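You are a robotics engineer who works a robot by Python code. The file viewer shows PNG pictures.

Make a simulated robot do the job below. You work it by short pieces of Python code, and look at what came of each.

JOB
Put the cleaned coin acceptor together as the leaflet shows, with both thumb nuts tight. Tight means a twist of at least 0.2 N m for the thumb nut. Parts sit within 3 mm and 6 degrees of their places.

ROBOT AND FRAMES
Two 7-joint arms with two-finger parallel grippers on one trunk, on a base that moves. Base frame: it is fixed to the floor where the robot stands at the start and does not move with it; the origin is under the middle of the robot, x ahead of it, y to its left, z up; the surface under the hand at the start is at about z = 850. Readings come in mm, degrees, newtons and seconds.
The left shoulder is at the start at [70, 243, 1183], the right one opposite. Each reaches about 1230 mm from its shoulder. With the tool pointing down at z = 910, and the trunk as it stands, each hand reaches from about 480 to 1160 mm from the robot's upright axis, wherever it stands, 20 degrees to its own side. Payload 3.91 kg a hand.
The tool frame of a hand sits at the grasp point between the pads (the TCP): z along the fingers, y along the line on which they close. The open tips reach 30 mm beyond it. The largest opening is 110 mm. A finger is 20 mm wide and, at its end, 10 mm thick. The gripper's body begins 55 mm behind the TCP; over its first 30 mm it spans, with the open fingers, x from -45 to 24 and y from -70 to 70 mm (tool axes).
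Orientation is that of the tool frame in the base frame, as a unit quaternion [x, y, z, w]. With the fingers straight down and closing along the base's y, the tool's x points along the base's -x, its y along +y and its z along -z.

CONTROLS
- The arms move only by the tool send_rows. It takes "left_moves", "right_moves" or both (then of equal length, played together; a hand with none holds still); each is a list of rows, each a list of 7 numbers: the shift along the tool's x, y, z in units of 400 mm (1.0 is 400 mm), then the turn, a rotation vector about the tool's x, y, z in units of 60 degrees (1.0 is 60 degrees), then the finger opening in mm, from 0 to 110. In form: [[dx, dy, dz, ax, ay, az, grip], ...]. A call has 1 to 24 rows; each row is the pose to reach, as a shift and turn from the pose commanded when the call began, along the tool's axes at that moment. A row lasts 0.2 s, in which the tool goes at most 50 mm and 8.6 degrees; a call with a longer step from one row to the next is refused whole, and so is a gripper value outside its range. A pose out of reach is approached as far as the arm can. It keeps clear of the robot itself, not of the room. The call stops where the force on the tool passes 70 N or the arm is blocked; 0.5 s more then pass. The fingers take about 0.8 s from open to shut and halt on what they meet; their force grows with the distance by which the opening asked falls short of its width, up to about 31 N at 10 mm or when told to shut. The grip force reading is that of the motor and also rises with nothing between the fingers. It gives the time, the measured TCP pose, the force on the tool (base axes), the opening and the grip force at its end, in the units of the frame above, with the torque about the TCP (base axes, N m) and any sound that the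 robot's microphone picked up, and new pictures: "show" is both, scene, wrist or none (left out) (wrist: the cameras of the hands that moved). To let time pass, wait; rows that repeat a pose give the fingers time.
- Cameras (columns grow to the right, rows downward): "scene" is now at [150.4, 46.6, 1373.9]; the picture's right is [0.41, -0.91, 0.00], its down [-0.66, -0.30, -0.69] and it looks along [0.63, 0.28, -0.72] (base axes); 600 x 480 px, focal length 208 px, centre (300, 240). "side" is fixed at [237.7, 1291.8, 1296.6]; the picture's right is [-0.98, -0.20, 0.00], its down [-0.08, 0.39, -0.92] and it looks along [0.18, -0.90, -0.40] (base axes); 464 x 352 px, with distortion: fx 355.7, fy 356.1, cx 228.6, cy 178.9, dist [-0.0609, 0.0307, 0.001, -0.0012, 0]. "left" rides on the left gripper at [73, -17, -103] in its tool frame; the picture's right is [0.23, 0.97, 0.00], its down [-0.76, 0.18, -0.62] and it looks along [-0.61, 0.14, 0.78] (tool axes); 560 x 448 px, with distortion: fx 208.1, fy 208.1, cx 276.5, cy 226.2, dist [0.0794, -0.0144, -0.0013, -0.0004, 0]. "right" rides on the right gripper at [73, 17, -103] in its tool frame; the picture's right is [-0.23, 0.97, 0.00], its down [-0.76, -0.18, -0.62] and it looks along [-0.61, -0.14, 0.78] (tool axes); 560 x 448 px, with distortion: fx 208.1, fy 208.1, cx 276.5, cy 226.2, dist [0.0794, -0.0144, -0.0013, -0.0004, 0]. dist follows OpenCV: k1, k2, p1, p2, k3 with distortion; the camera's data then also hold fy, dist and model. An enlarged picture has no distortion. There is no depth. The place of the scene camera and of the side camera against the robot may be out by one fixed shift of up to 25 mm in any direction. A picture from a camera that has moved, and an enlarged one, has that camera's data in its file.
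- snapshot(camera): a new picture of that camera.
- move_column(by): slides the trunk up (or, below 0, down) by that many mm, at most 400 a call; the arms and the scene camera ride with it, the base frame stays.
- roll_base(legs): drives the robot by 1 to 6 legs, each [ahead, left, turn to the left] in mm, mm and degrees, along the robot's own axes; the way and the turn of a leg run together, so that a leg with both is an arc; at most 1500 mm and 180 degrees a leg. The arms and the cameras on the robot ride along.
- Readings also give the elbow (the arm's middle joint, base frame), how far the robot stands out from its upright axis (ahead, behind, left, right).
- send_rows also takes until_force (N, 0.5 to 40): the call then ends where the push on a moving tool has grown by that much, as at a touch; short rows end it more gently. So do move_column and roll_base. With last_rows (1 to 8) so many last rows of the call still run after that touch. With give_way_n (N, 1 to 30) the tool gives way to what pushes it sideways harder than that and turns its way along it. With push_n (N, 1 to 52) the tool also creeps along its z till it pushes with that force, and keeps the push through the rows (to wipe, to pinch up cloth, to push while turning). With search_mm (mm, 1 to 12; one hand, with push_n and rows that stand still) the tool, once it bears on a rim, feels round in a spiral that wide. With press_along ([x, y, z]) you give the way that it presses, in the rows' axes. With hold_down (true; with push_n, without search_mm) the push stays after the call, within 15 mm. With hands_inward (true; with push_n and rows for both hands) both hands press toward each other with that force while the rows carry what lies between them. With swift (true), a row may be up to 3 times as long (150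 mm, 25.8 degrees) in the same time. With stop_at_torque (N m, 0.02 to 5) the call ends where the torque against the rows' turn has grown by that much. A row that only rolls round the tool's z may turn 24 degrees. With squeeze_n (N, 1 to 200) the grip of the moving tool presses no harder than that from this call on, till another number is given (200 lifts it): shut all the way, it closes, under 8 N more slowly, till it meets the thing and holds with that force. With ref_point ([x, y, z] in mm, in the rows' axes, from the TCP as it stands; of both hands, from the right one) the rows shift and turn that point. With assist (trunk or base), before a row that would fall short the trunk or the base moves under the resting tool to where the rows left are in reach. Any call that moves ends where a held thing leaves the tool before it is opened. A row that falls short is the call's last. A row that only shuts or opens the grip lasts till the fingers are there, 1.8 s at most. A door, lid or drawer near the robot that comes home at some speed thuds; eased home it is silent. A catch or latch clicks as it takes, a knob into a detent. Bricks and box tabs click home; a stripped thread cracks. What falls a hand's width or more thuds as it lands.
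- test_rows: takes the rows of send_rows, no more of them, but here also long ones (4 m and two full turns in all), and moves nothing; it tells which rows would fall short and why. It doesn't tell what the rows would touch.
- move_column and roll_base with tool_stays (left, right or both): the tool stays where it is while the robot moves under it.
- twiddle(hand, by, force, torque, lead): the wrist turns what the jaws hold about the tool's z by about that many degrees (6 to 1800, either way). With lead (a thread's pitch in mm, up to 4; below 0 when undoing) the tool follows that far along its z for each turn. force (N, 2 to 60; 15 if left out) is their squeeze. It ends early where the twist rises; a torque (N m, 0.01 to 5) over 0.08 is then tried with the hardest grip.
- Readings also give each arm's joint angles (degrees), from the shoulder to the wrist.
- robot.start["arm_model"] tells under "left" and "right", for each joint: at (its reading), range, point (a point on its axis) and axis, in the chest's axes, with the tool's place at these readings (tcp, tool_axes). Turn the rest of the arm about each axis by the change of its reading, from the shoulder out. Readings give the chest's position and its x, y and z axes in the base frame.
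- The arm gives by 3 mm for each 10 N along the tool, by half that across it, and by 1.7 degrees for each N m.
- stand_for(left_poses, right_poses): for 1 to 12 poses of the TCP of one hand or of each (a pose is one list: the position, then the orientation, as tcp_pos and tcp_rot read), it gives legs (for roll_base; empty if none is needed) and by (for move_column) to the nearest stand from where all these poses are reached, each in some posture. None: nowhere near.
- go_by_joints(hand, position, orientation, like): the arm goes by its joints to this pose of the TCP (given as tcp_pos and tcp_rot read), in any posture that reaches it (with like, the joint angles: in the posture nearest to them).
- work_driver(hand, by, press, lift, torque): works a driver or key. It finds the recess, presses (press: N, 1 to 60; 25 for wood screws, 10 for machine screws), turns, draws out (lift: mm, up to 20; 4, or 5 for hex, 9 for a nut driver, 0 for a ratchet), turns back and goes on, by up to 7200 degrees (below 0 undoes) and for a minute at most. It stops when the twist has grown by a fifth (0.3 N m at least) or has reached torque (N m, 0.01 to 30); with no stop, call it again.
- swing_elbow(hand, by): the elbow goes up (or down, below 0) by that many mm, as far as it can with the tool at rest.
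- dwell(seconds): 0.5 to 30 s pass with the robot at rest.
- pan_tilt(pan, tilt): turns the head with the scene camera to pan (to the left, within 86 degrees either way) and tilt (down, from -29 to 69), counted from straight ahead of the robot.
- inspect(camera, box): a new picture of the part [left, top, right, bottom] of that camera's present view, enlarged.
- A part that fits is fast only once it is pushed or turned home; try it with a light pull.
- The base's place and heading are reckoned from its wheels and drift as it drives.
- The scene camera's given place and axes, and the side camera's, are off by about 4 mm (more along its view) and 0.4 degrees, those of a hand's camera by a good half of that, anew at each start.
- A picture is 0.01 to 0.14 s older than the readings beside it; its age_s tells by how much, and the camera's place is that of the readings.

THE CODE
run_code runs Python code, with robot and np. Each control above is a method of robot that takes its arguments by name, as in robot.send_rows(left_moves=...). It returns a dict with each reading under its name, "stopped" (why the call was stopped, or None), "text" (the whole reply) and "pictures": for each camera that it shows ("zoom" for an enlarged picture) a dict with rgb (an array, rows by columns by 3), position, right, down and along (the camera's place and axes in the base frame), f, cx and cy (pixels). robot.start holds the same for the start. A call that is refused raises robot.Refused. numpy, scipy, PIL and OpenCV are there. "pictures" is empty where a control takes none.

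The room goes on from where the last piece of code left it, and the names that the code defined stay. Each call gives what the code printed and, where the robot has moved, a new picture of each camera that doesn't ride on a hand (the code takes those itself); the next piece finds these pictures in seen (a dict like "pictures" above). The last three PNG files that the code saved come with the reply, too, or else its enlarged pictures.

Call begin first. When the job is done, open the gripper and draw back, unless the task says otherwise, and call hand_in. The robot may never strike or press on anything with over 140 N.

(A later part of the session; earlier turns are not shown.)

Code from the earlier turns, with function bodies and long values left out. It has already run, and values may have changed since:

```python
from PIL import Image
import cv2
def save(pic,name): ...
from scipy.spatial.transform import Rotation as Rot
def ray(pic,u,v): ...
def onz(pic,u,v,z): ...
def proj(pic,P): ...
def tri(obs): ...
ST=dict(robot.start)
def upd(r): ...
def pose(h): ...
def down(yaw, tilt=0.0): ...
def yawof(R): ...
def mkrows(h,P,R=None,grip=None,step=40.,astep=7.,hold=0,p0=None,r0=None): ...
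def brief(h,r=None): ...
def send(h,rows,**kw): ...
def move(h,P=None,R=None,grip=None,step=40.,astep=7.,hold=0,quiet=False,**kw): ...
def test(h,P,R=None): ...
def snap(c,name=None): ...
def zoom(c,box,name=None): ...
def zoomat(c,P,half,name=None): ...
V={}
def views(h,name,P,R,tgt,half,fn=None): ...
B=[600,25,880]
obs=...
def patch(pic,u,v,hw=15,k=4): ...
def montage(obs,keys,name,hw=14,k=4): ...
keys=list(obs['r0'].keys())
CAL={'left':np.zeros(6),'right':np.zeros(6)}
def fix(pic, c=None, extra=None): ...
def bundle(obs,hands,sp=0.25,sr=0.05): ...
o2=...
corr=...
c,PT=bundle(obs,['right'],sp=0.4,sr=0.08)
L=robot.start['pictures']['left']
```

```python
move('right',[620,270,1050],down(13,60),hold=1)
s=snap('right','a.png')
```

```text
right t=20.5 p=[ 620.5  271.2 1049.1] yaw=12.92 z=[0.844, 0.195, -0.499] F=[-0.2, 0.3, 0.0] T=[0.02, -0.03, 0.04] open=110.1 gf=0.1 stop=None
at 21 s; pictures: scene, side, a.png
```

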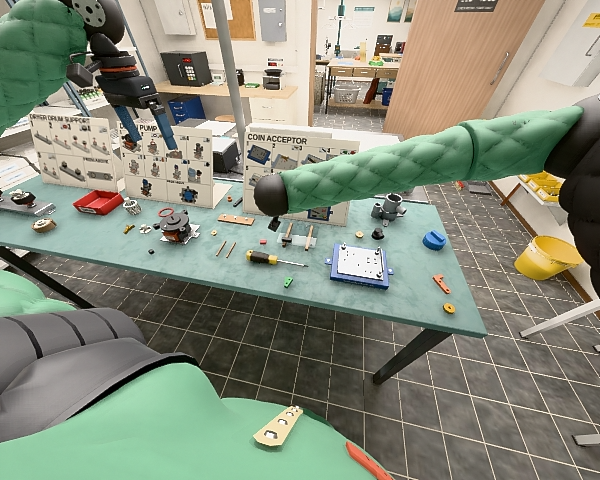

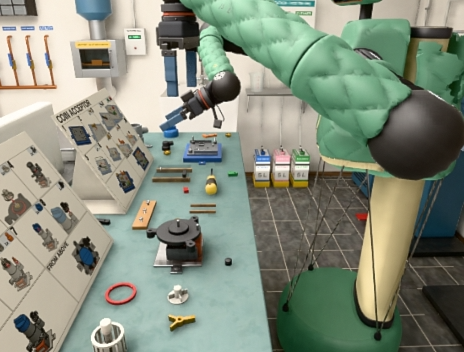

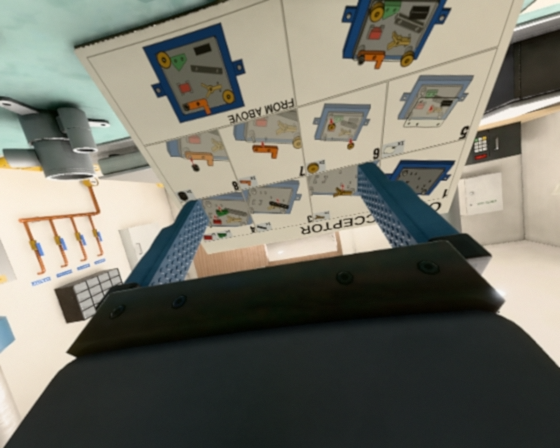

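```python
s['cam']='right'
sc=seen['scene']
print(tri([(sc,357,142),(s,207,252)]), tri([(sc,246,126),(s,447,215)]), tri([(sc,346,226),(s,75,47)]), onz(fix(s),75,47,850))
def warp(pic,O,ex,ey,W,H,k):
    # picture on the plane O + a*ex + b*ey, a in W mm (to the right), b in H mm (down), k px/mm
    a,b=np.meshgrid(np.arange(int(W*k))/k,np.arange(int(H*k))/k)
    P=np.array(O,float)+a[...,None]*np.array(ex)+b[...,None]*np.array(ey)
    q=fix(pic)
    if q.get('dist') is None:
        D=P-q['position']; w=D@q['along']; u=q['f']*(D@q['right'])/w+q['cx']; v=q['f']*(D@q['down'])/w+q['cy']
    else:
        uv=proj(q,P.reshape(-1,3)).reshape(*a.shape,2); u,v=uv[...,0],uv[...,1]
    return cv2.remap(np.ascontiguousarray(pic['rgb']).astype(np.uint8),u.astype(np.float32),v.astype(np.float32),cv2.INTER_CUBIC)
for n,b in zip('abc',[[135,10,265,125],[330,0,460,80],[160,100,310,200]]):
    z=zoom('right',b); Image.fromarray(z['rgb'][::-1,::-1].astype(np.uint8)).resize((z['rgb'].shape[1]*3//2,z['rgb'].shape[0]*3//2),Image.LANCZOS).save(n+'.png')
```

```text
(array([ 852.67,  164.15, 1103.45]), [0.16, 0.16]) (array([ 797.28,  546.82, 1116.49]), [1.74, 1.74]) (array([735.78, 126.74, 860.6 ]), [7.72, 7.72]) [762.61 117.42 850.  ]
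at 21 s; pictures: a.png, b.png, c.png
```

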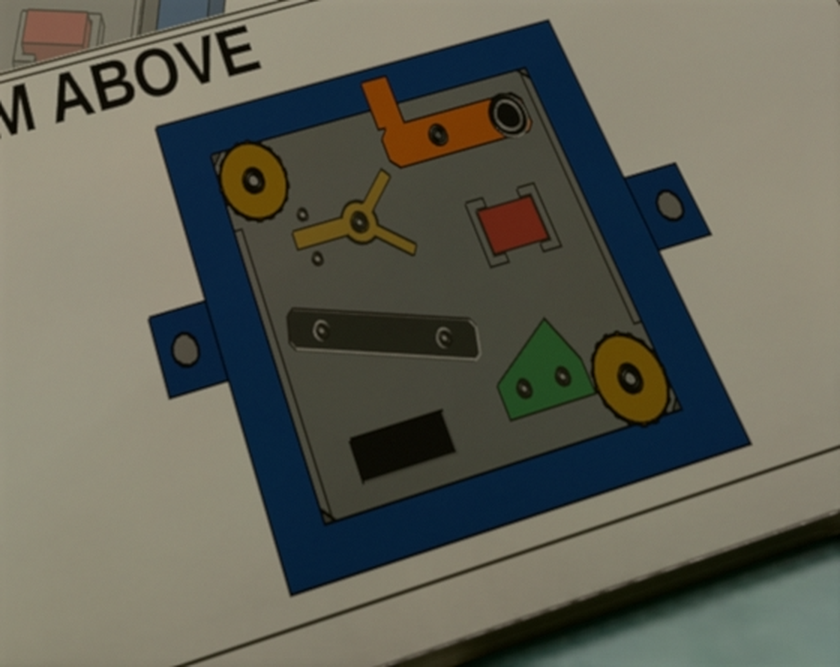

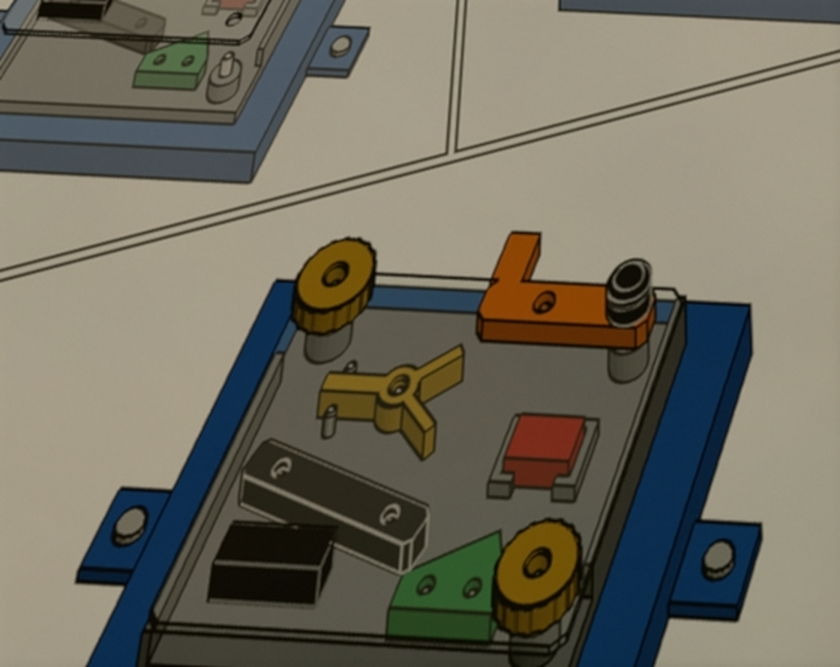

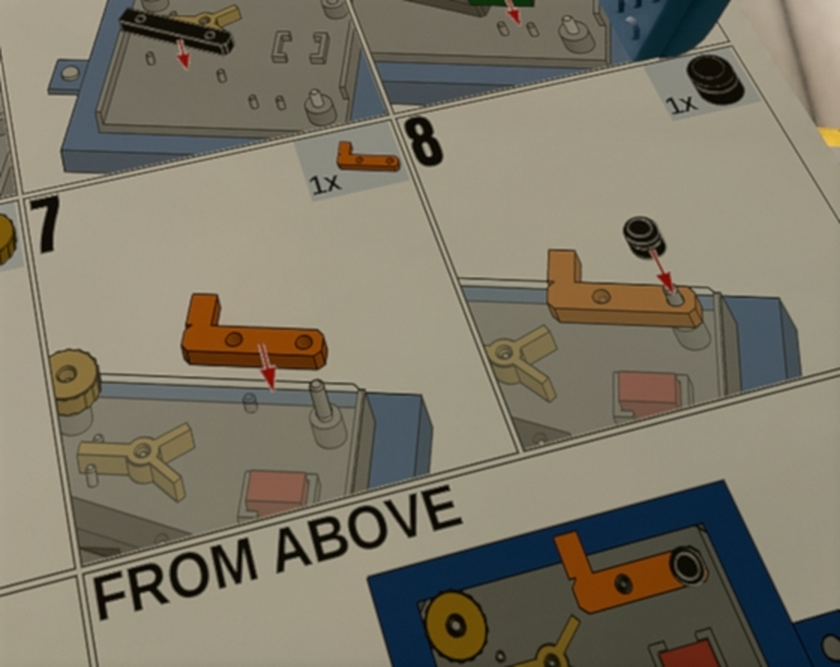

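```python
V['leaf_top']=zoom('right',[135,10,265,125])
def up(z,n,k=1.5): Image.fromarray(z['rgb'][::-1,::-1].astype(np.uint8)).resize((int(z['rgb'].shape[1]*k),int(z['rgb'].shape[0]*k)),Image.LANCZOS).save(n)
up(zoom('right',[300,60,490,180]),'a.png',2)
move('right',[660,290,1130],down(13,60),hold=1)
s=snap('right')
up(zoomat('right',[830,260,1030],85),'b.png',2)
up(zoomat('right',[785,440,1030],95),'c.png',2)
```

```text
right t=21.8 p=[ 661.7  288.  1131.1] yaw=13.02 z=[0.844, 0.196, -0.499] F=[0.1, 0.0, -0.9] T=[0.02, -0.02, -0.01] open=110.1 gf=0.1 stop=None
at 22 s; pictures: scene, side, a.png, b.png, c.png
```

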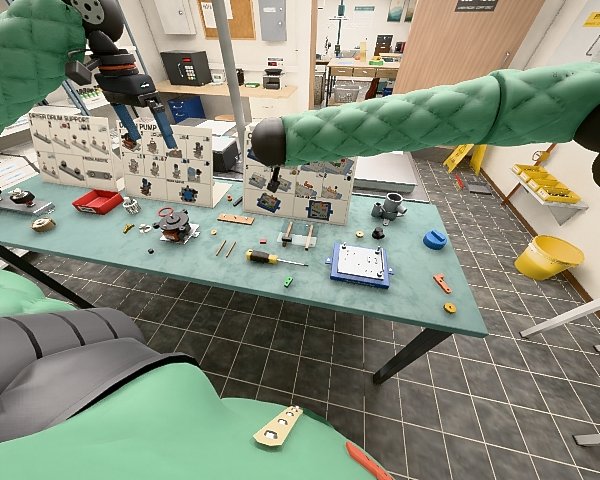

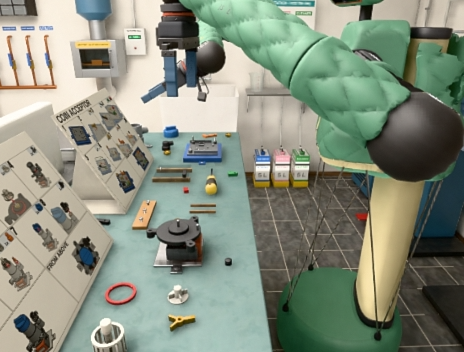

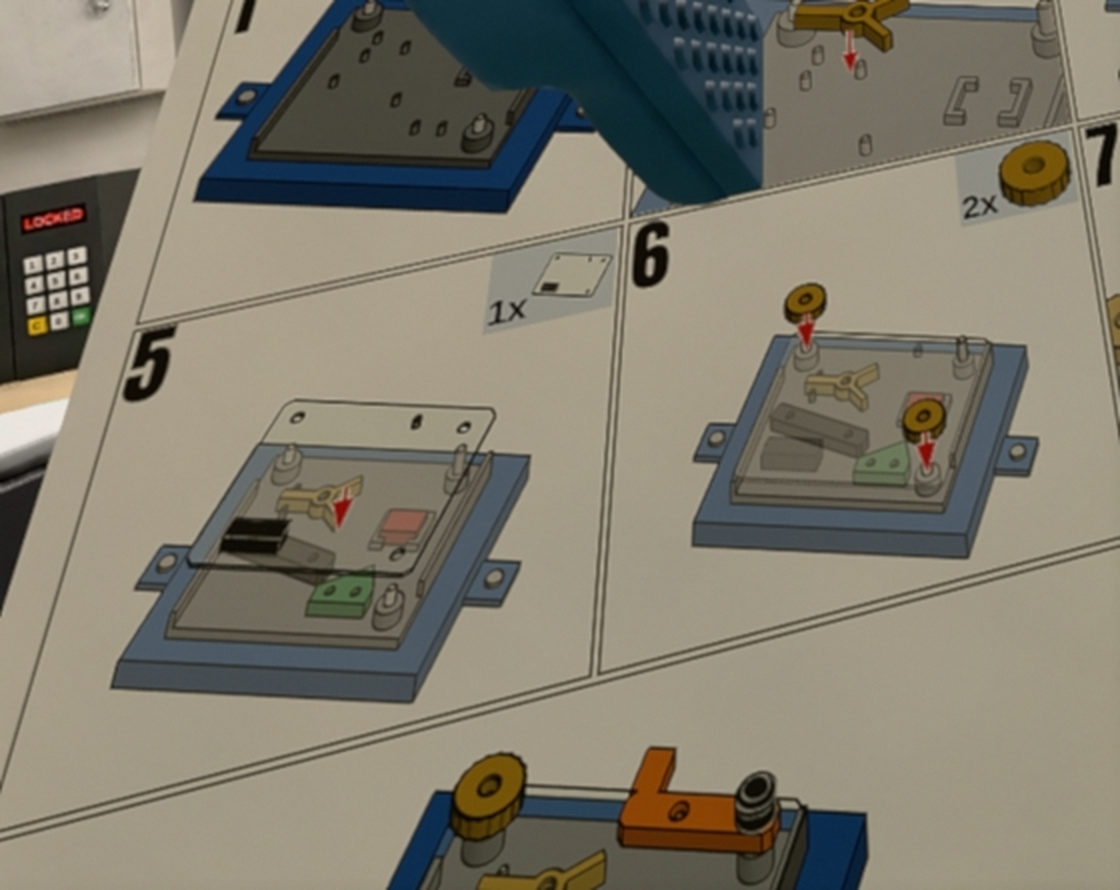

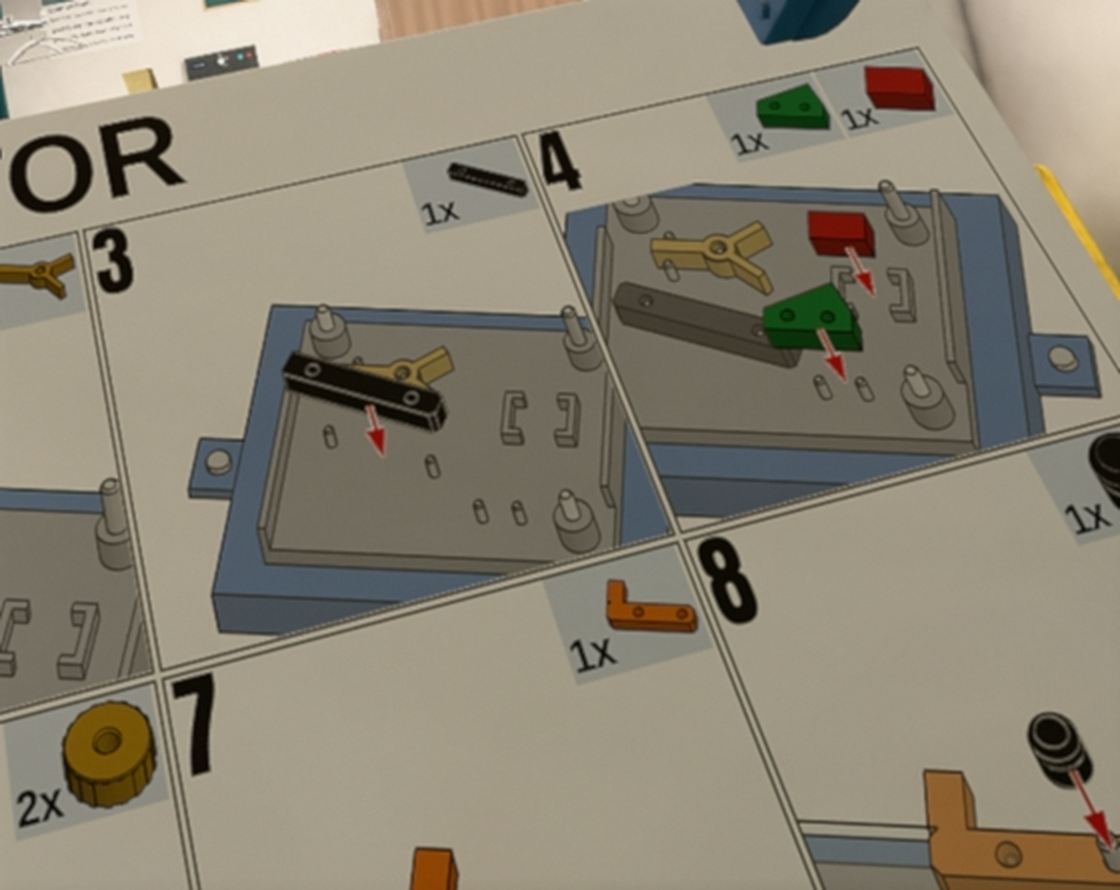

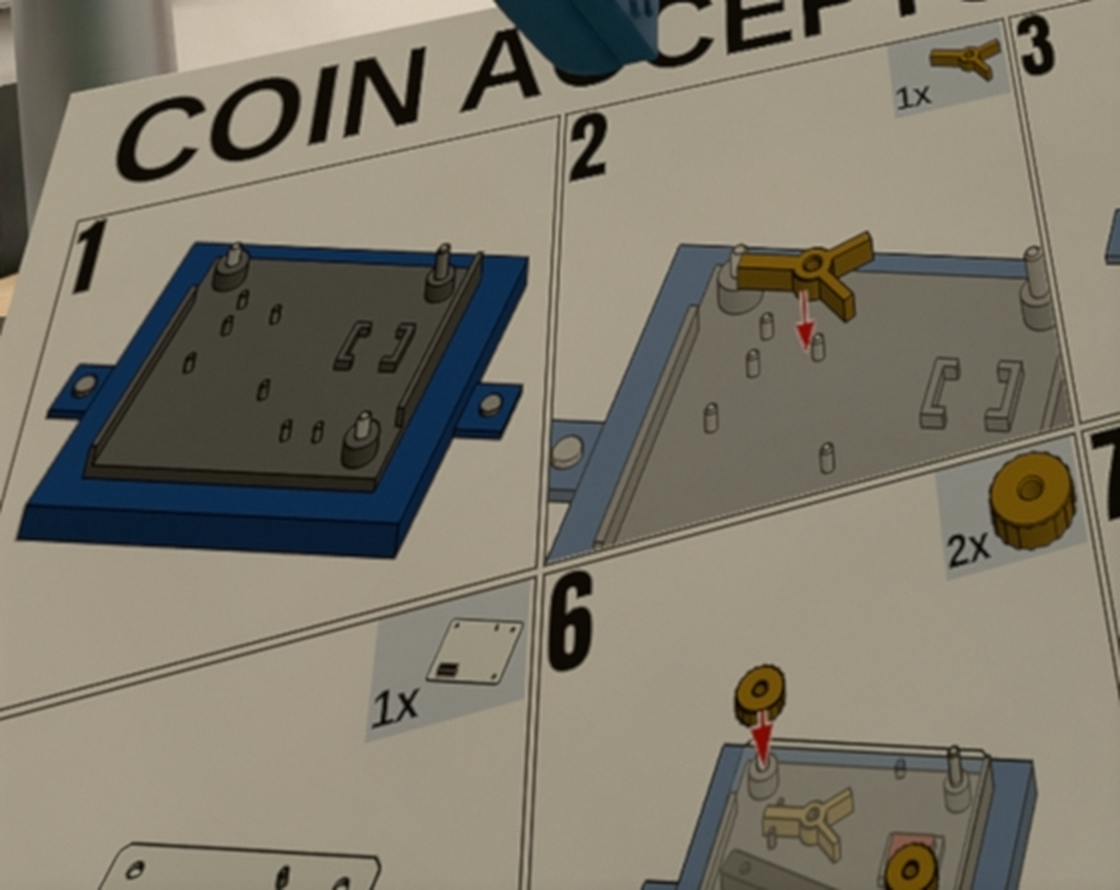

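```python
TH=12.83
EF=np.array([np.cos(np.radians(TH)),np.sin(np.radians(TH)),0]); ER=np.array([EF[1],-EF[0],0]); EZ=np.array([0,0,1.])
O=(PT['tL']+PT['tR'])/2; O[2]=0
def toF(P): P=np.array(P,float); return np.stack([(P-O)@ER,(P-O)@EF,P[...,2]],-1)
def frF(x,y,z): return O+x*ER+y*EF+z*EZ
for k in PT: print(k,toF(PT[k]))
def top(pic,cx,cy,z,W=80,H=None,k=None,name=None,grid=10,gamma=1.0):
    # view from above in fixture axes, round (cx,cy), at height z
    H=H or W; k=k or 700/max(W,H)
    im=warp(pic,frF(cx-W/2,cy+H/2,z),ER,-EF,W,H,k)
    if gamma!=1: im=(255*(im/255.)**gamma).astype(np.uint8)
    im=im.copy()
    if grid:
        for x in np.arange(np.ceil((cx-W/2)/grid)*grid,cx+W/2,grid):
            u=int(round((x-cx+W/2)*k)); cv2.putText(im,f'{x:.0f}',(u-10,12),0,0.38,(255,0,255),1)
            for y in np.arange(np.ceil((cy-H/2)/grid)*grid,cy+H/2,grid):
                v=int(round((cy+H/2-y)*k)); cv2.drawMarker(im,(u,v),(255,0,255),cv2.MARKER_CROSS,4,1)
        for y in np.arange(np.ceil((cy-H/2)/grid)*grid,cy+H/2,grid):
            v=int(round((cy+H/2-y)*k)); cv2.putText(im,f'{y:.0f}',(1,v+4),0,0.38,(255,0,255),1)
    if name: Image.fromarray(im).save(name)
    return im
move('right',[600,260,1050],down(13,0))
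views('right','cv0',[610,250,990],down(13,-10),[615,255,862],110,'a.png')
print(toF([615,255,862]))
top(V['cv0'],-215,70,862,180,150,name='b.png')
top(V['r4'],0,0,879,170,140,name='c.png')
```

```text
A [-54.65  44.55 900.38]
B [ 54.66 -44.57 900.43]
C [-20.19  22.3  885.03]
P [ 52.74  42.68 907.78]
R1 [-47.68  -6.03 885.22]
R2 [ -4.86 -18.23 885.13]
S1 [-40.4   14.98 884.99]
S2 [-40.46  29.7  884.73]
W1 [ 31.29 -38.37 885.15]
W2 [ 16.11 -38.37 885.09]
tL [-98.11   0.01 855.98]
tR [ 98.11  -0.01 855.97]
right t=23.9 p=[ 598.7  260.  1050.2] yaw=13.10 z=[-0.004, 0.004, -1.0] F=[-0.1, -0.1, 1.3] T=[0.01, -0.02, 0.02] open=110.1 gf=0.1 stop=None
right t=25.0 p=[608.9 249.7 991.2] yaw=12.94 z=[-0.165, -0.045, -0.985] F=[0.5, -0.3, -0.3] T=[0.02, -0.02, -0.01] open=110.1 gf=0.0 stop=None
[-214.22   71.95  862.  ]
at 25 s; pictures: scene, side, a.png, b.png, c.png
```

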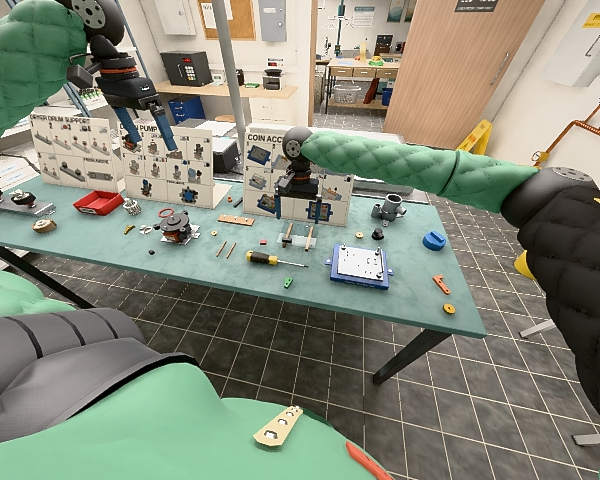

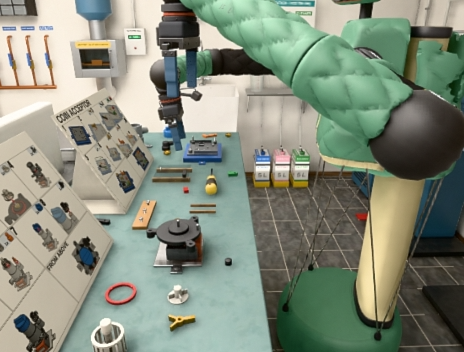

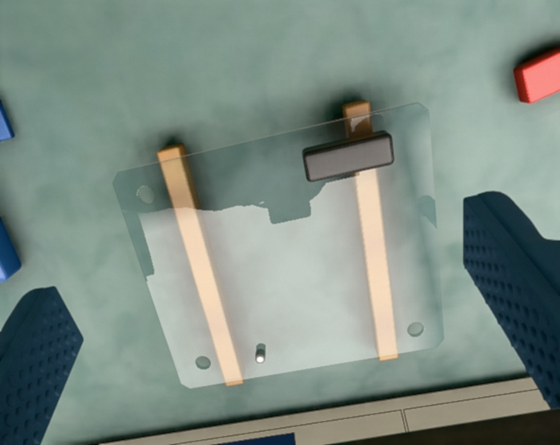

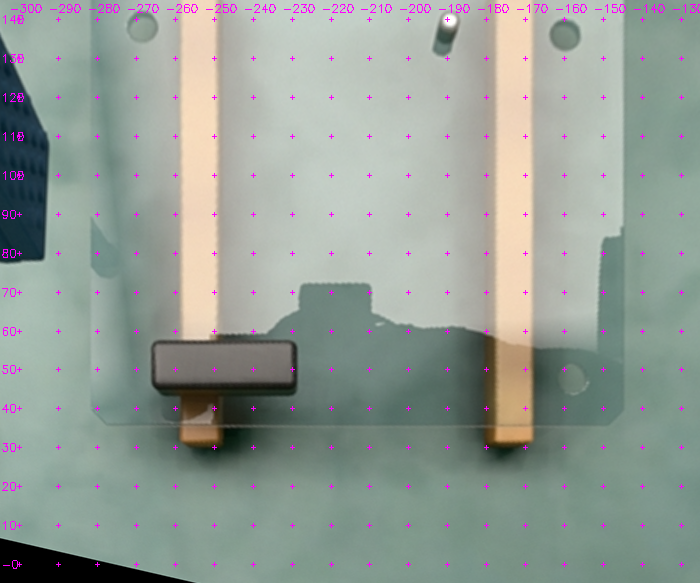

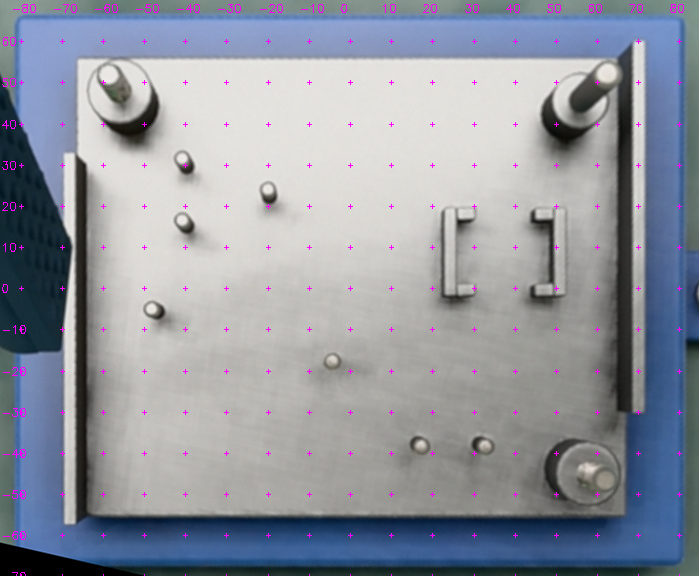

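```python
views('right','mg0',[560,350,960],down(13,-10),[554,362,855],50)
print(toF([554,362,855]),toF([440,200,855]))
top(V['mg0'],-332,36,858,60,name='a.png')
test('right',[460,200,980],down(13,0))
test('right',[440,200,882],down(13,0))
views('right','wd0',[470,200,960],down(13,-10),[440,200,855],60)
top(V['wd0'],-200,-110,858,80,name='b.png')
```

```text
right t=26.3 p=[560.7 349.6 959.5] yaw=13.01 z=[-0.17, -0.037, -0.985] F=[0.3, -0.3, -0.3] T=[0.01, 0.01, -0.02] open=110.1 gf=0.1 stop=None
[-332.09   36.23  855.  ] [-199.45 -110.9   855.  ]
every row is in reach
every row is in reach
right t=28.0 p=[471.1 200.6 959.5] yaw=13.01 z=[-0.17, -0.037, -0.985] F=[0.6, 1.6, -0.1] T=[0.01, 0.01, 0.01] open=110.1 gf=0.0 stop=None
at 28 s; pictures: scene, side, a.png, b.png
```

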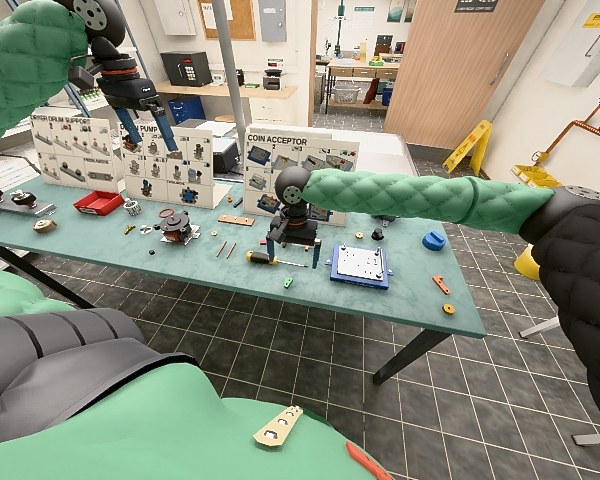

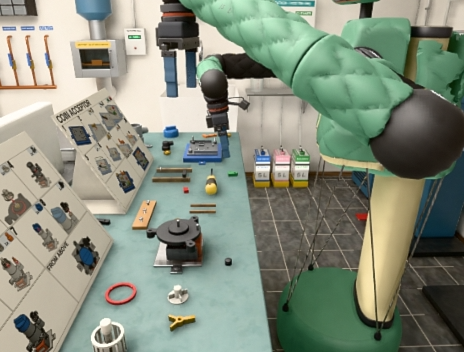

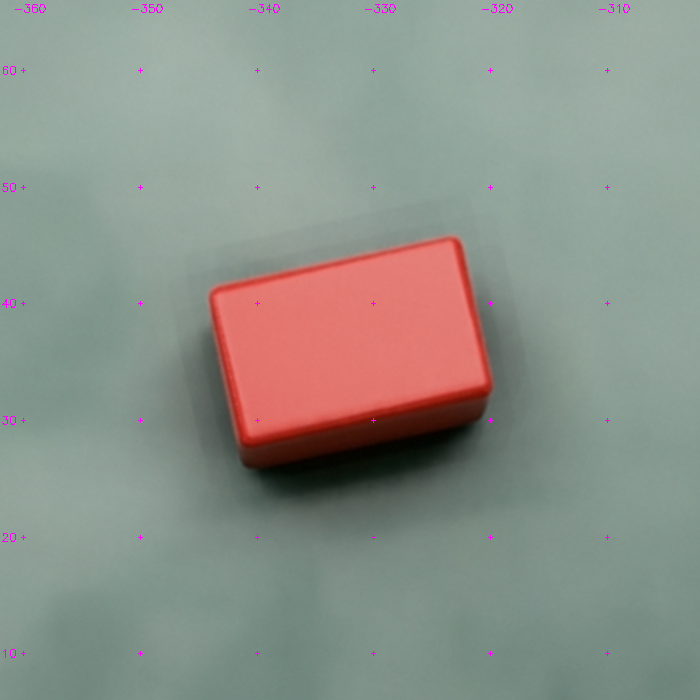

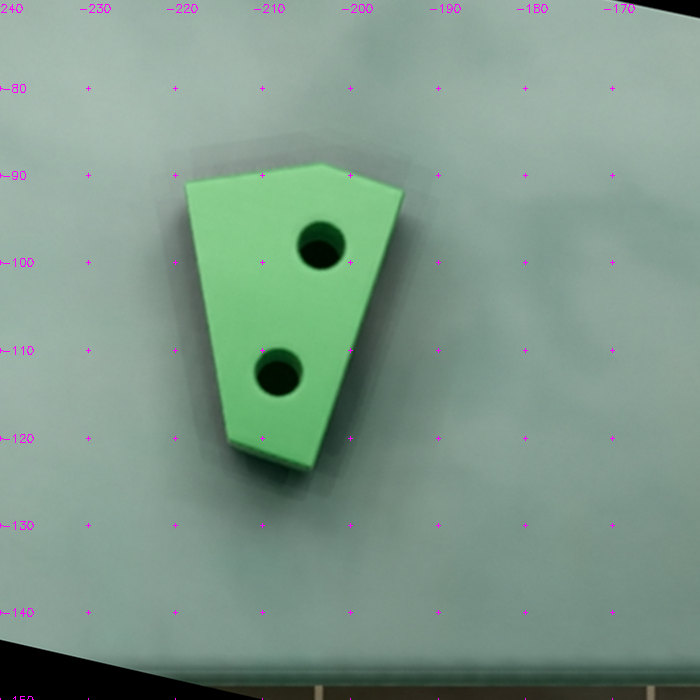

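```python
move('right',[520,0,1000],down(13,0),quiet=True)
views('right','lv0',[600,-205,980],down(13,-10),[590,-210,855],100)
print(toF([590,-210,855]),toF([730,60,855]))
top(V['lv0'],230,-55,858,140,name='a.png')
move('right',[650,-50,1020],down(13,0),quiet=True)
views('right','n0',[690,40,990],down(13,0),[730,60,855],50,'c.png')
top(V['n0'],0,140,858,60,name='b.png')
```

```text
right t=32.8 p=[ 599.4 -204.8  975.6] yaw=13.12 z=[-0.168, -0.035, -0.985] F=[0.4, -0.3, 0.2] T=[-0.01, 0.01, 0.03] open=110.1 gf=0.1 stop=None
[233.62 -55.69 855.  ] [  1.45 140.77 855.  ]
right t=35.7 p=[691.3  38.5 990.5] yaw=12.97 z=[-0.002, -0.004, -1.0] F=[-0.5, 0.0, 0.4] T=[-0.04, -0.01, -0.01] open=110.1 gf=0.1 stop=None
at 36 s; pictures: scene, side, a.png, c.png, b.png
```

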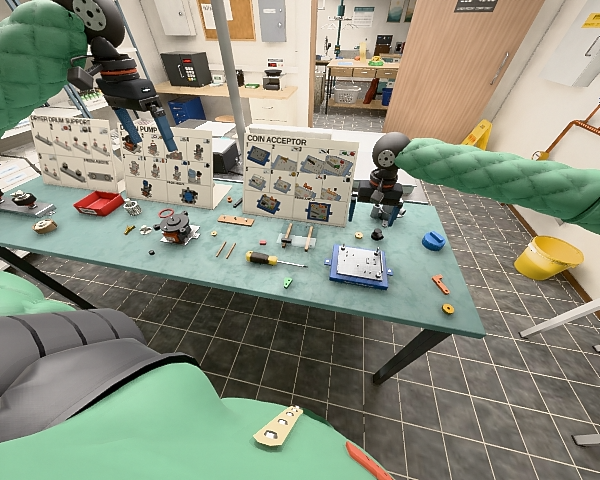

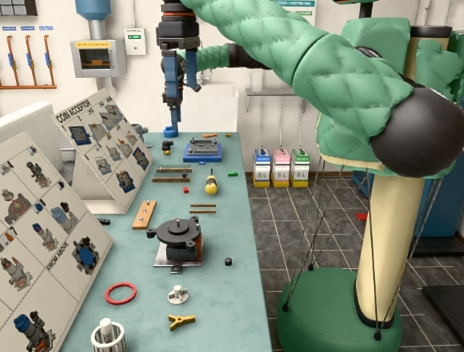

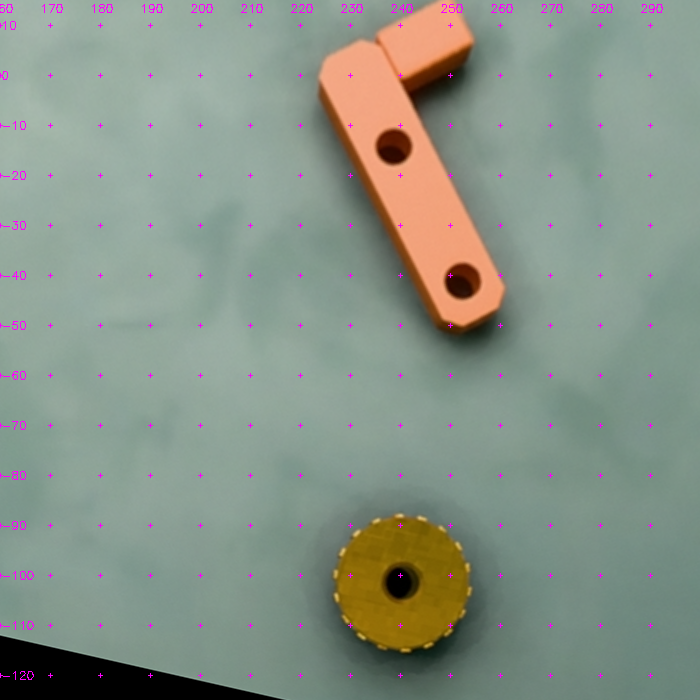

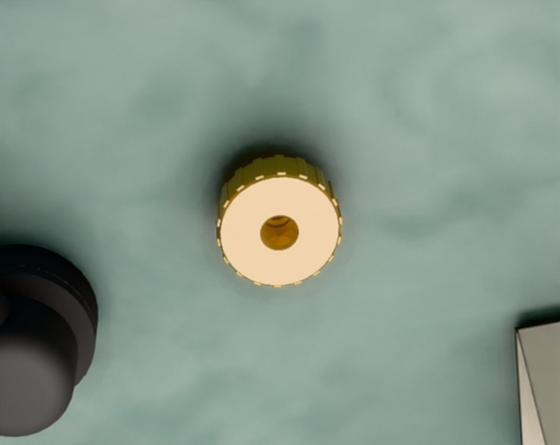

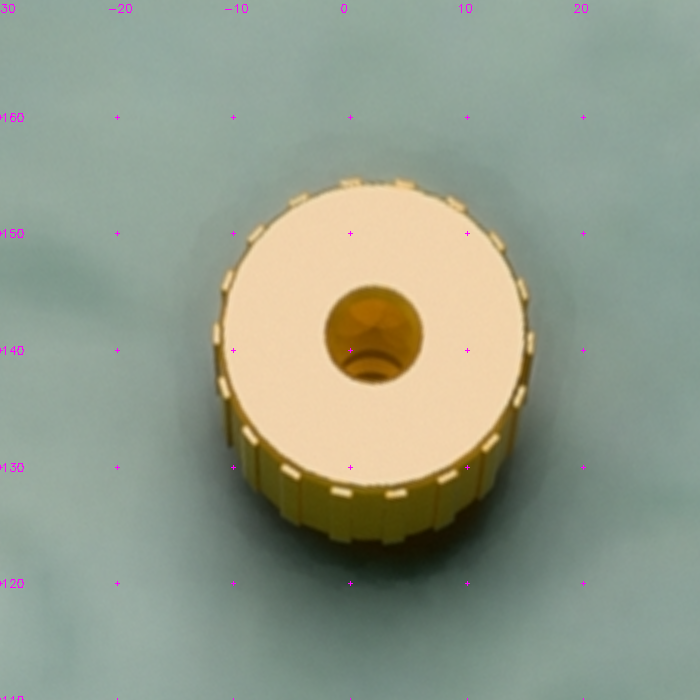

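```python
move('right',[600,-250,1080],down(13,0))
move('left',[420,760,1080],down(-13+13,0))
views('left','cr0',[420,840,990],down(0,-10),[400,845,855],70,'c.png')
print(toF([400,845,855]),toF([360,682,855]))
top(V['cr0'],-837,-6,858,90,name='a.png')
views('left','cp0',[380,690,980],down(0,0),[360,682,855],45,'b.png')
```

```text
right t=37.7 p=[ 597.4 -251.7 1080. ] yaw=12.63 z=[0.003, 0.006, -1.0] F=[-0.6, 0.2, 0.0] T=[0.03, 0.0, -0.01] open=110.1 gf=0.0 stop=None
left t=40.0 p=[ 420.1  759.7 1077.3] yaw=-0.00 z=[-0.002, 0.0, -1.0] F=[0.2, 0.3, -0.2] T=[-0.01, 0.0, 0.02] open=110.0 gf=0.0 stop=None
left t=41.9 p=[416.3 839.1 990.4] yaw=0.11 z=[-0.167, -0.0, -0.986] F=[0.0, 0.7, -0.7] T=[0.02, -0.02, 0.03] open=110.0 gf=0.1 stop=None
[-837.23   -6.67  855.  ] [-687.18  -81.87  855.  ]
left t=43.4 p=[380.8 688.4 981.7] yaw=-0.23 z=[-0.004, 0.0, -1.0] F=[0.0, -0.3, 0.1] T=[-0.01, -0.01, 0.01] open=110.0 gf=0.1 stop=None
at 43 s; pictures: scene, side, c.png, a.png, b.png
```

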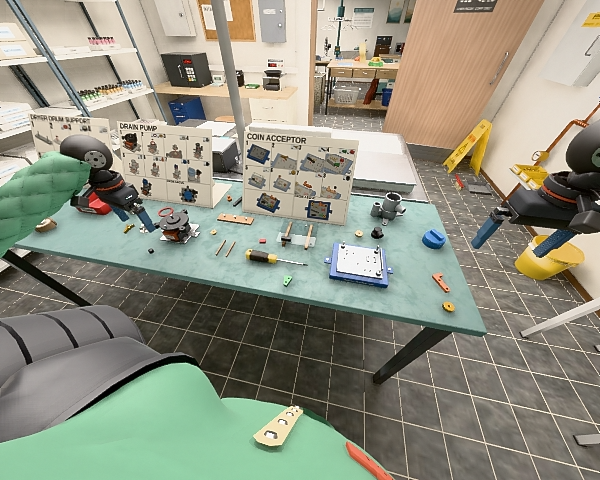

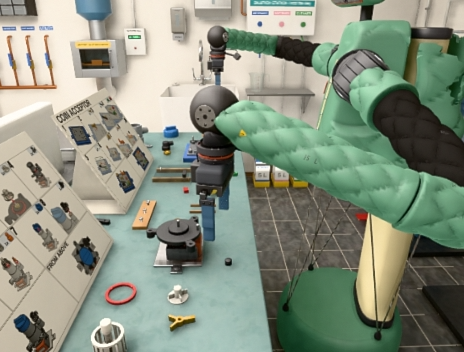

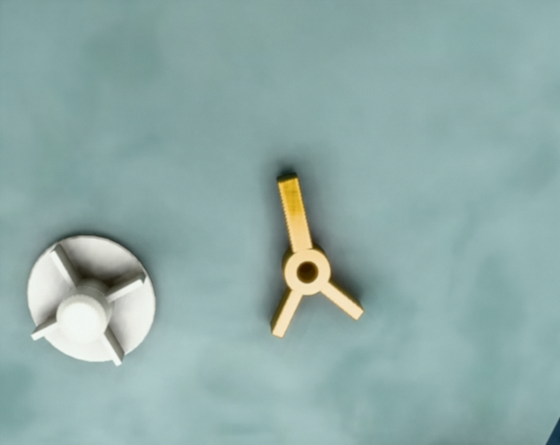

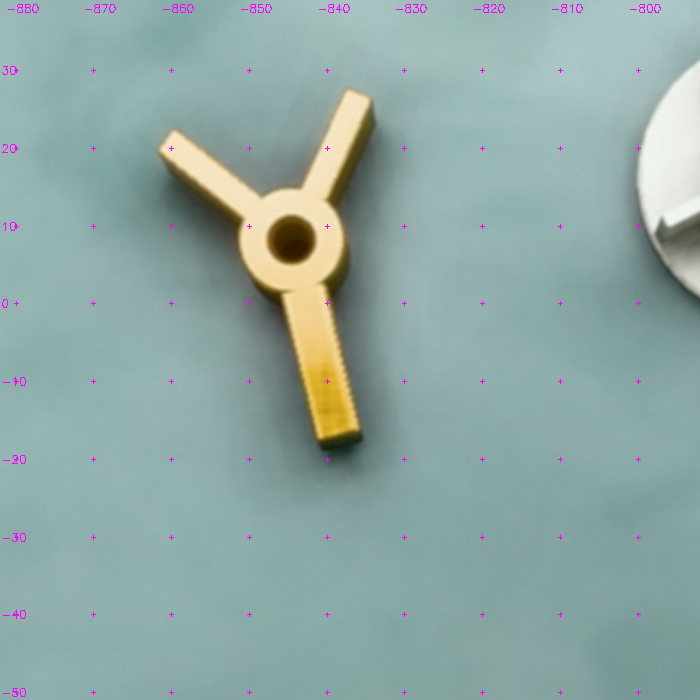

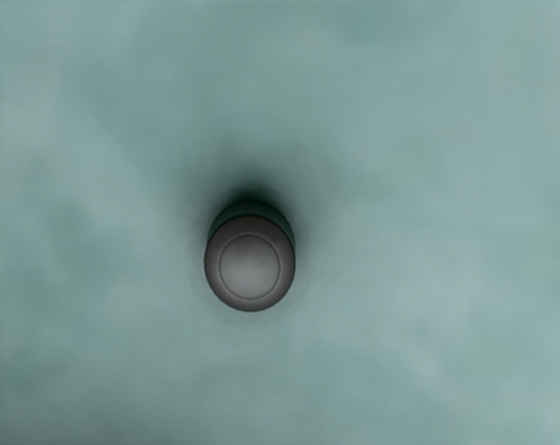

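```python
move('left',[400,650,1050],down(13,0),quiet=True)
move('left',frF(-530,110,1000),down(13,15),hold=1)
s=snap('left','a.png'); s['cam']='left'; V['gap0']=s
V['rl0']=zoomat('left',frF(-525,240,855),50,'b.png')
top(s,-530,230,850,260,name='c.png',grid=20)
```

```text
left t=46.2 p=[581.  571.7 999.8] yaw=12.59 z=[0.25, 0.052, -0.967] F=[-0.3, 1.3, -1.1] T=[0.0, -0.02, -0.01] open=110.0 gf=0.0 stop=None
at 46 s; pictures: scene, side, a.png, b.png, c.png
```

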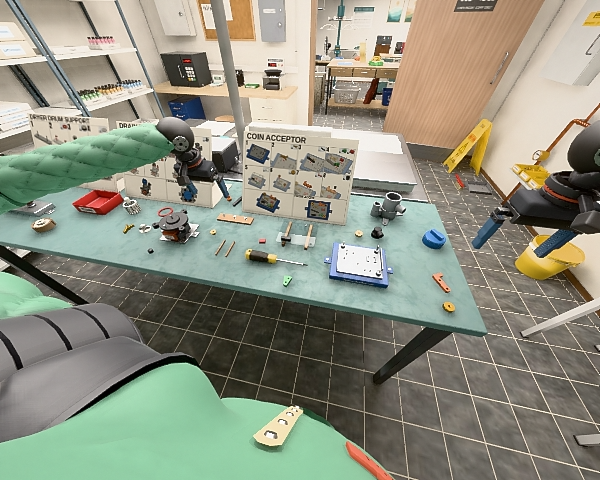

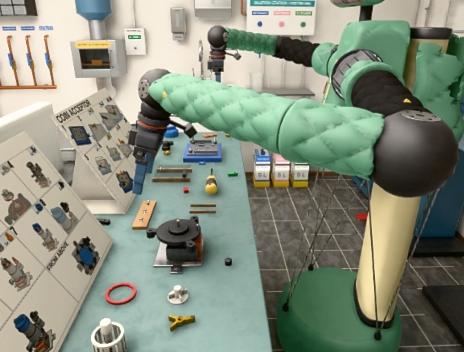

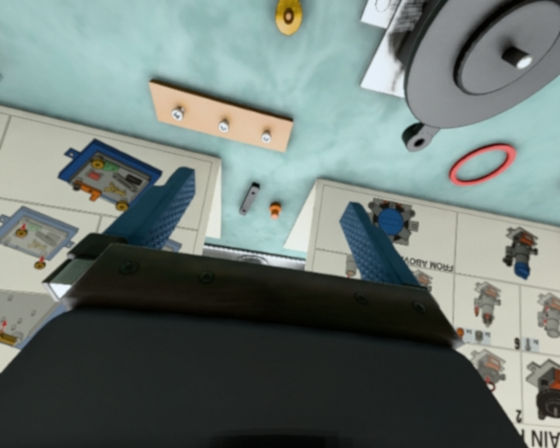

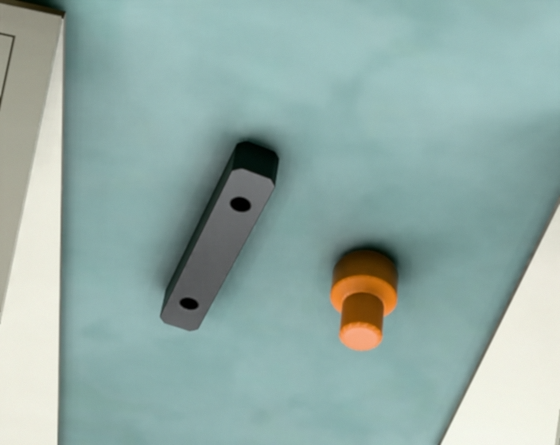

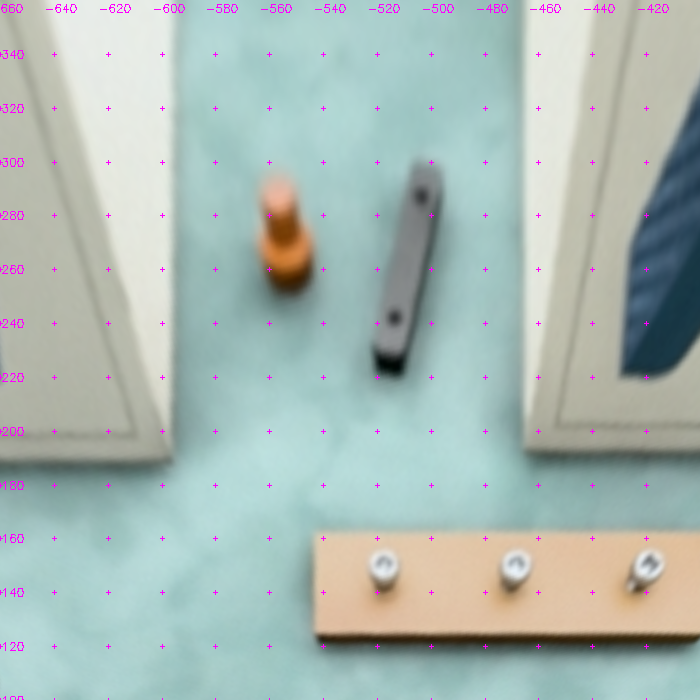

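```python
move('left',frF(-400,20,1020),down(13,0),grip=30,hold=3)
p,R=pose('left')
zs=zoomat('scene',p+[0,0,70],60,'a.png')
zd=zoomat('side',p+[0,0,70],75,'b.png')
snap('left','c.png')
```

```text
left t=47.6 p=[ 524.9  424.  1017. ] yaw=13.10 z=[0.004, 0.0, -1.0] F=[0.1, -0.1, 0.9] T=[0.01, 0.0, -0.01] open=30.1 gf=0.1 stop=None
at 48 s; pictures: scene, side, a.png, b.png, c.png
```

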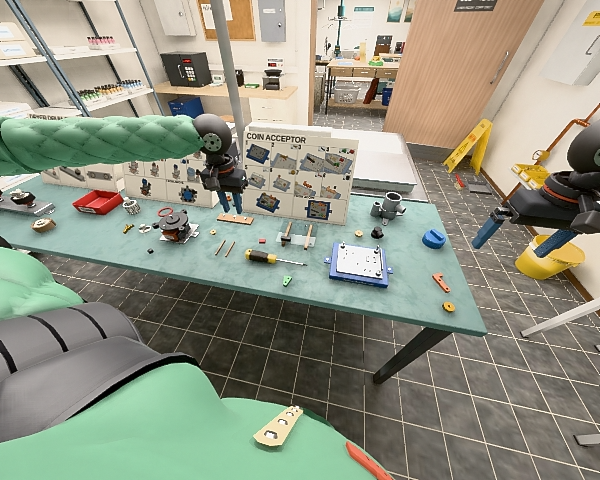

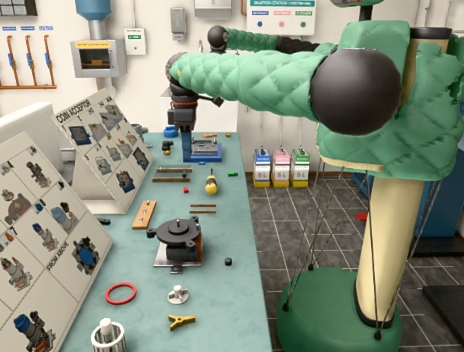

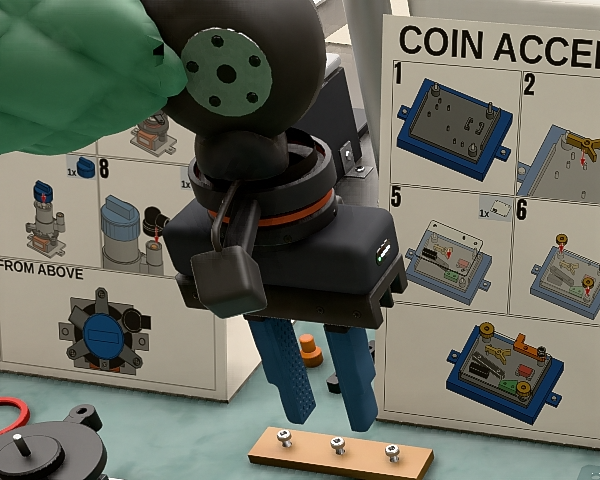

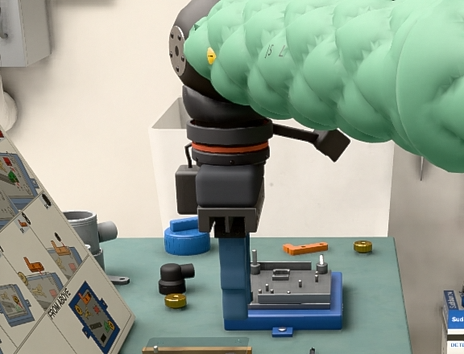

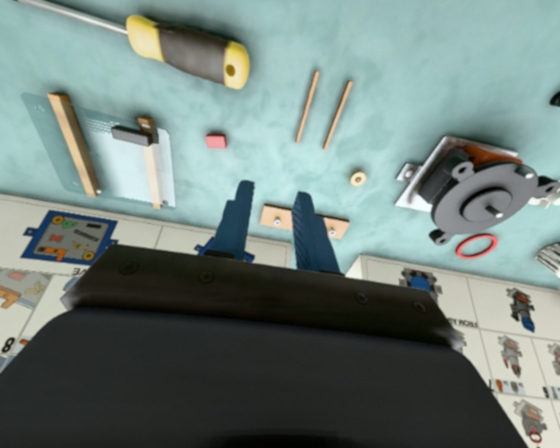

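```python
move('left',frF(-150,-20,1020),down(0,0),grip=110)
test('left',[610,25,985],down(-10))
views('left','l1',[610,25,985],down(-10),B,110,'a.png')
print(ST['left_joint angles'],ST['left_elbow'])
test('left',[610,10,985],down(-85))
test('left',[600,50,985],down(70))
test('left',[600,25,985],down(-10,-25))
test('left',[585,20,960],down(-10,25))
```

```text
left t=49.5 p=[ 539.9  168.9 1022.8] yaw=0.11 z=[-0.006, 0.008, -1.0] F=[0.6, -0.6, 0.3] T=[-0.02, -0.01, 0.01] open=109.9 gf=0.2 stop=None
left hand would fall short: row 3 (row 3: joint 1, 2 at its end (1 is at the shoulder); short by 24.0 mm and 1.0 degrees; another posture of the arm reaches the last pose; with assist the robot looks for a place from which the rows are in reach)
left t=51.7 p=[601.8  48.6 990.7] yaw=-8.72 z=[0.006, -0.004, -1.0] F=[0.2, -0.3, -0.7] T=[0.02, -0.02, -0.01] open=109.9 gf=0.1 stop=None
  !! ['clock: 51.7', 'left hand out of reach, approached as far as the arm can: row 5 (row 5: joint 1, 2 at its end (1 is at the shoulder); short by 22.0 mm and 1.0 degrees)', "left joints allow a turn about the tool's z of: [240.0, -90.0]"]
[-66.0, 146.2, 64.6, 124.0, 100.0, -69.4, 75.4] [503.6, 517.4, 1351.9]
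left hand would fall short: row 1, 2, 3, 4, 5, 6, 7 (row 1: joint 1, 2 at its end (1 is at the shoulder); short by 3.0 mm and 3.0 degrees; another posture of the arm reaches the last pose; with assist the robot looks for a place from which the rows are in reach)
every row is in reach
left hand would fall short: row 1, 2, 3 (row 1: joint 1, 2 at its end (1 is at the shoulder); short by 8.0 mm and 7.0 degrees; another posture of the arm reaches the last pose; with assist the robot looks for a place from which the rows are in reach)
left hand would fall short: row 2, 3 (row 2: joint 1, 2 at its end (1 is at the shoulder); short by 16.0 mm and 8.0 degrees; another posture of the arm reaches the last pose; with assist the robot looks for a place from which the rows are in reach)
at 52 s; pictures: scene, side, a.png
```

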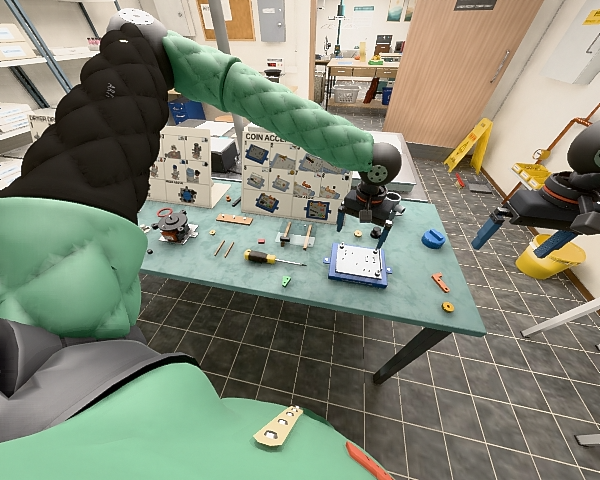

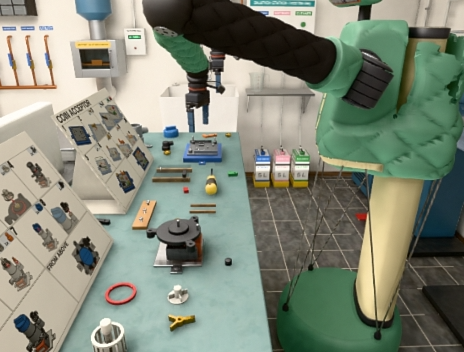

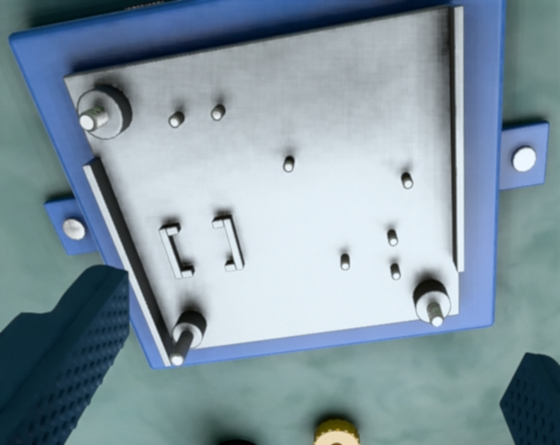

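```python
obs['l1']=dict(W1=(175.5,121),W2=(217,114.5),R2=(288.5,165.5),R1=(408,183),S1=(393,240),S2=(396.3,274),C=(345,264.5),A=(437,322),P=(176.5,359.5),B=(86.5,122.5),tR=(73.5,228.5),tL=(524.5,159))
montage({'l1':obs['l1']},keys,'a.png',14,3)
c,PT2=bundle(obs,['right','left'],sp=0.4,sr=0.08)
CAL['left']=c[1]
move('left',frF(-400,0,1050),down(0,0))
move('left',frF(-750,-30,1050),down(0,0))
print(ST['left_joint angles'])
for P in [(-330,-100),(-360,90),(-420,80)]:
    print(frF(*P,882)); test('right',frF(*P,882),down(13)); test('right',frF(*P,882),down(-77)); 
```

```text
cal [[ 1.69  0.85  1.6   0.1  -0.23  0.01]
 [ 7.62 -0.08 -2.27 -0.23 -0.02 -0.05]] 
sd [0.6  0.45 0.96 0.09 0.11 0.15 0.88 0.72 1.07 0.15 0.17 0.16] 
rms 0.7149258882588364
[[ 0.2   0.56 -0.39  0.1  -0.   -0.05]
 [ 0.87 -0.78  0.01 -0.08 -0.08  0.  ]
 [-0.21 -0.37 -0.29 -0.05  0.05 -0.06]
 [-0.12  0.29  0.08  0.02  0.01  0.12]
 [-0.24  0.19 -0.03  0.01  0.05  0.03]
 [-0.66  0.34  0.2   0.02 -0.   -0.04]
 [ 0.36 -0.27  0.36 -0.06 -0.06  0.03]
 [-0.19  0.03  0.06  0.02 -0.    0.  ]]
left t=54.9 p=[ 503.8  420.6 1048.7] yaw=-0.11 z=[-0.004, -0.004, -1.0] F=[0.3, 0.6, 0.0] T=[0.02, 0.0, -0.01] open=109.9 gf=0.0 stop=None
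left t=57.9 p=[ 395.2  753.5 1049.8] yaw=-0.11 z=[0.0, 0.0, -1.0] F=[0.0, 0.7, 0.9] T=[-0.04, 0.04, -0.03] open=109.9 gf=0.0 stop=None
[-46.5, 65.0, 70.2, 117.6, 83.4, -115.6, 4.0]
[421.63 329.71 882.  ]
every row is in reach
right hand would fall short: row 10, 11 (row 10: joint 6, 7 at its end (1 is at the shoulder); short by 10.0 mm and 2.0 degrees; another posture of the arm reaches the last pose; with assist the robot looks for a place from which the rows are in reach)
[600.23 401.15 882.  ]
every row is in reach
every row is in reach
[577.16 457.43 882.  ]
every row is in reach
every row is in reach
at 58 s; pictures: scene, side, a.png
```

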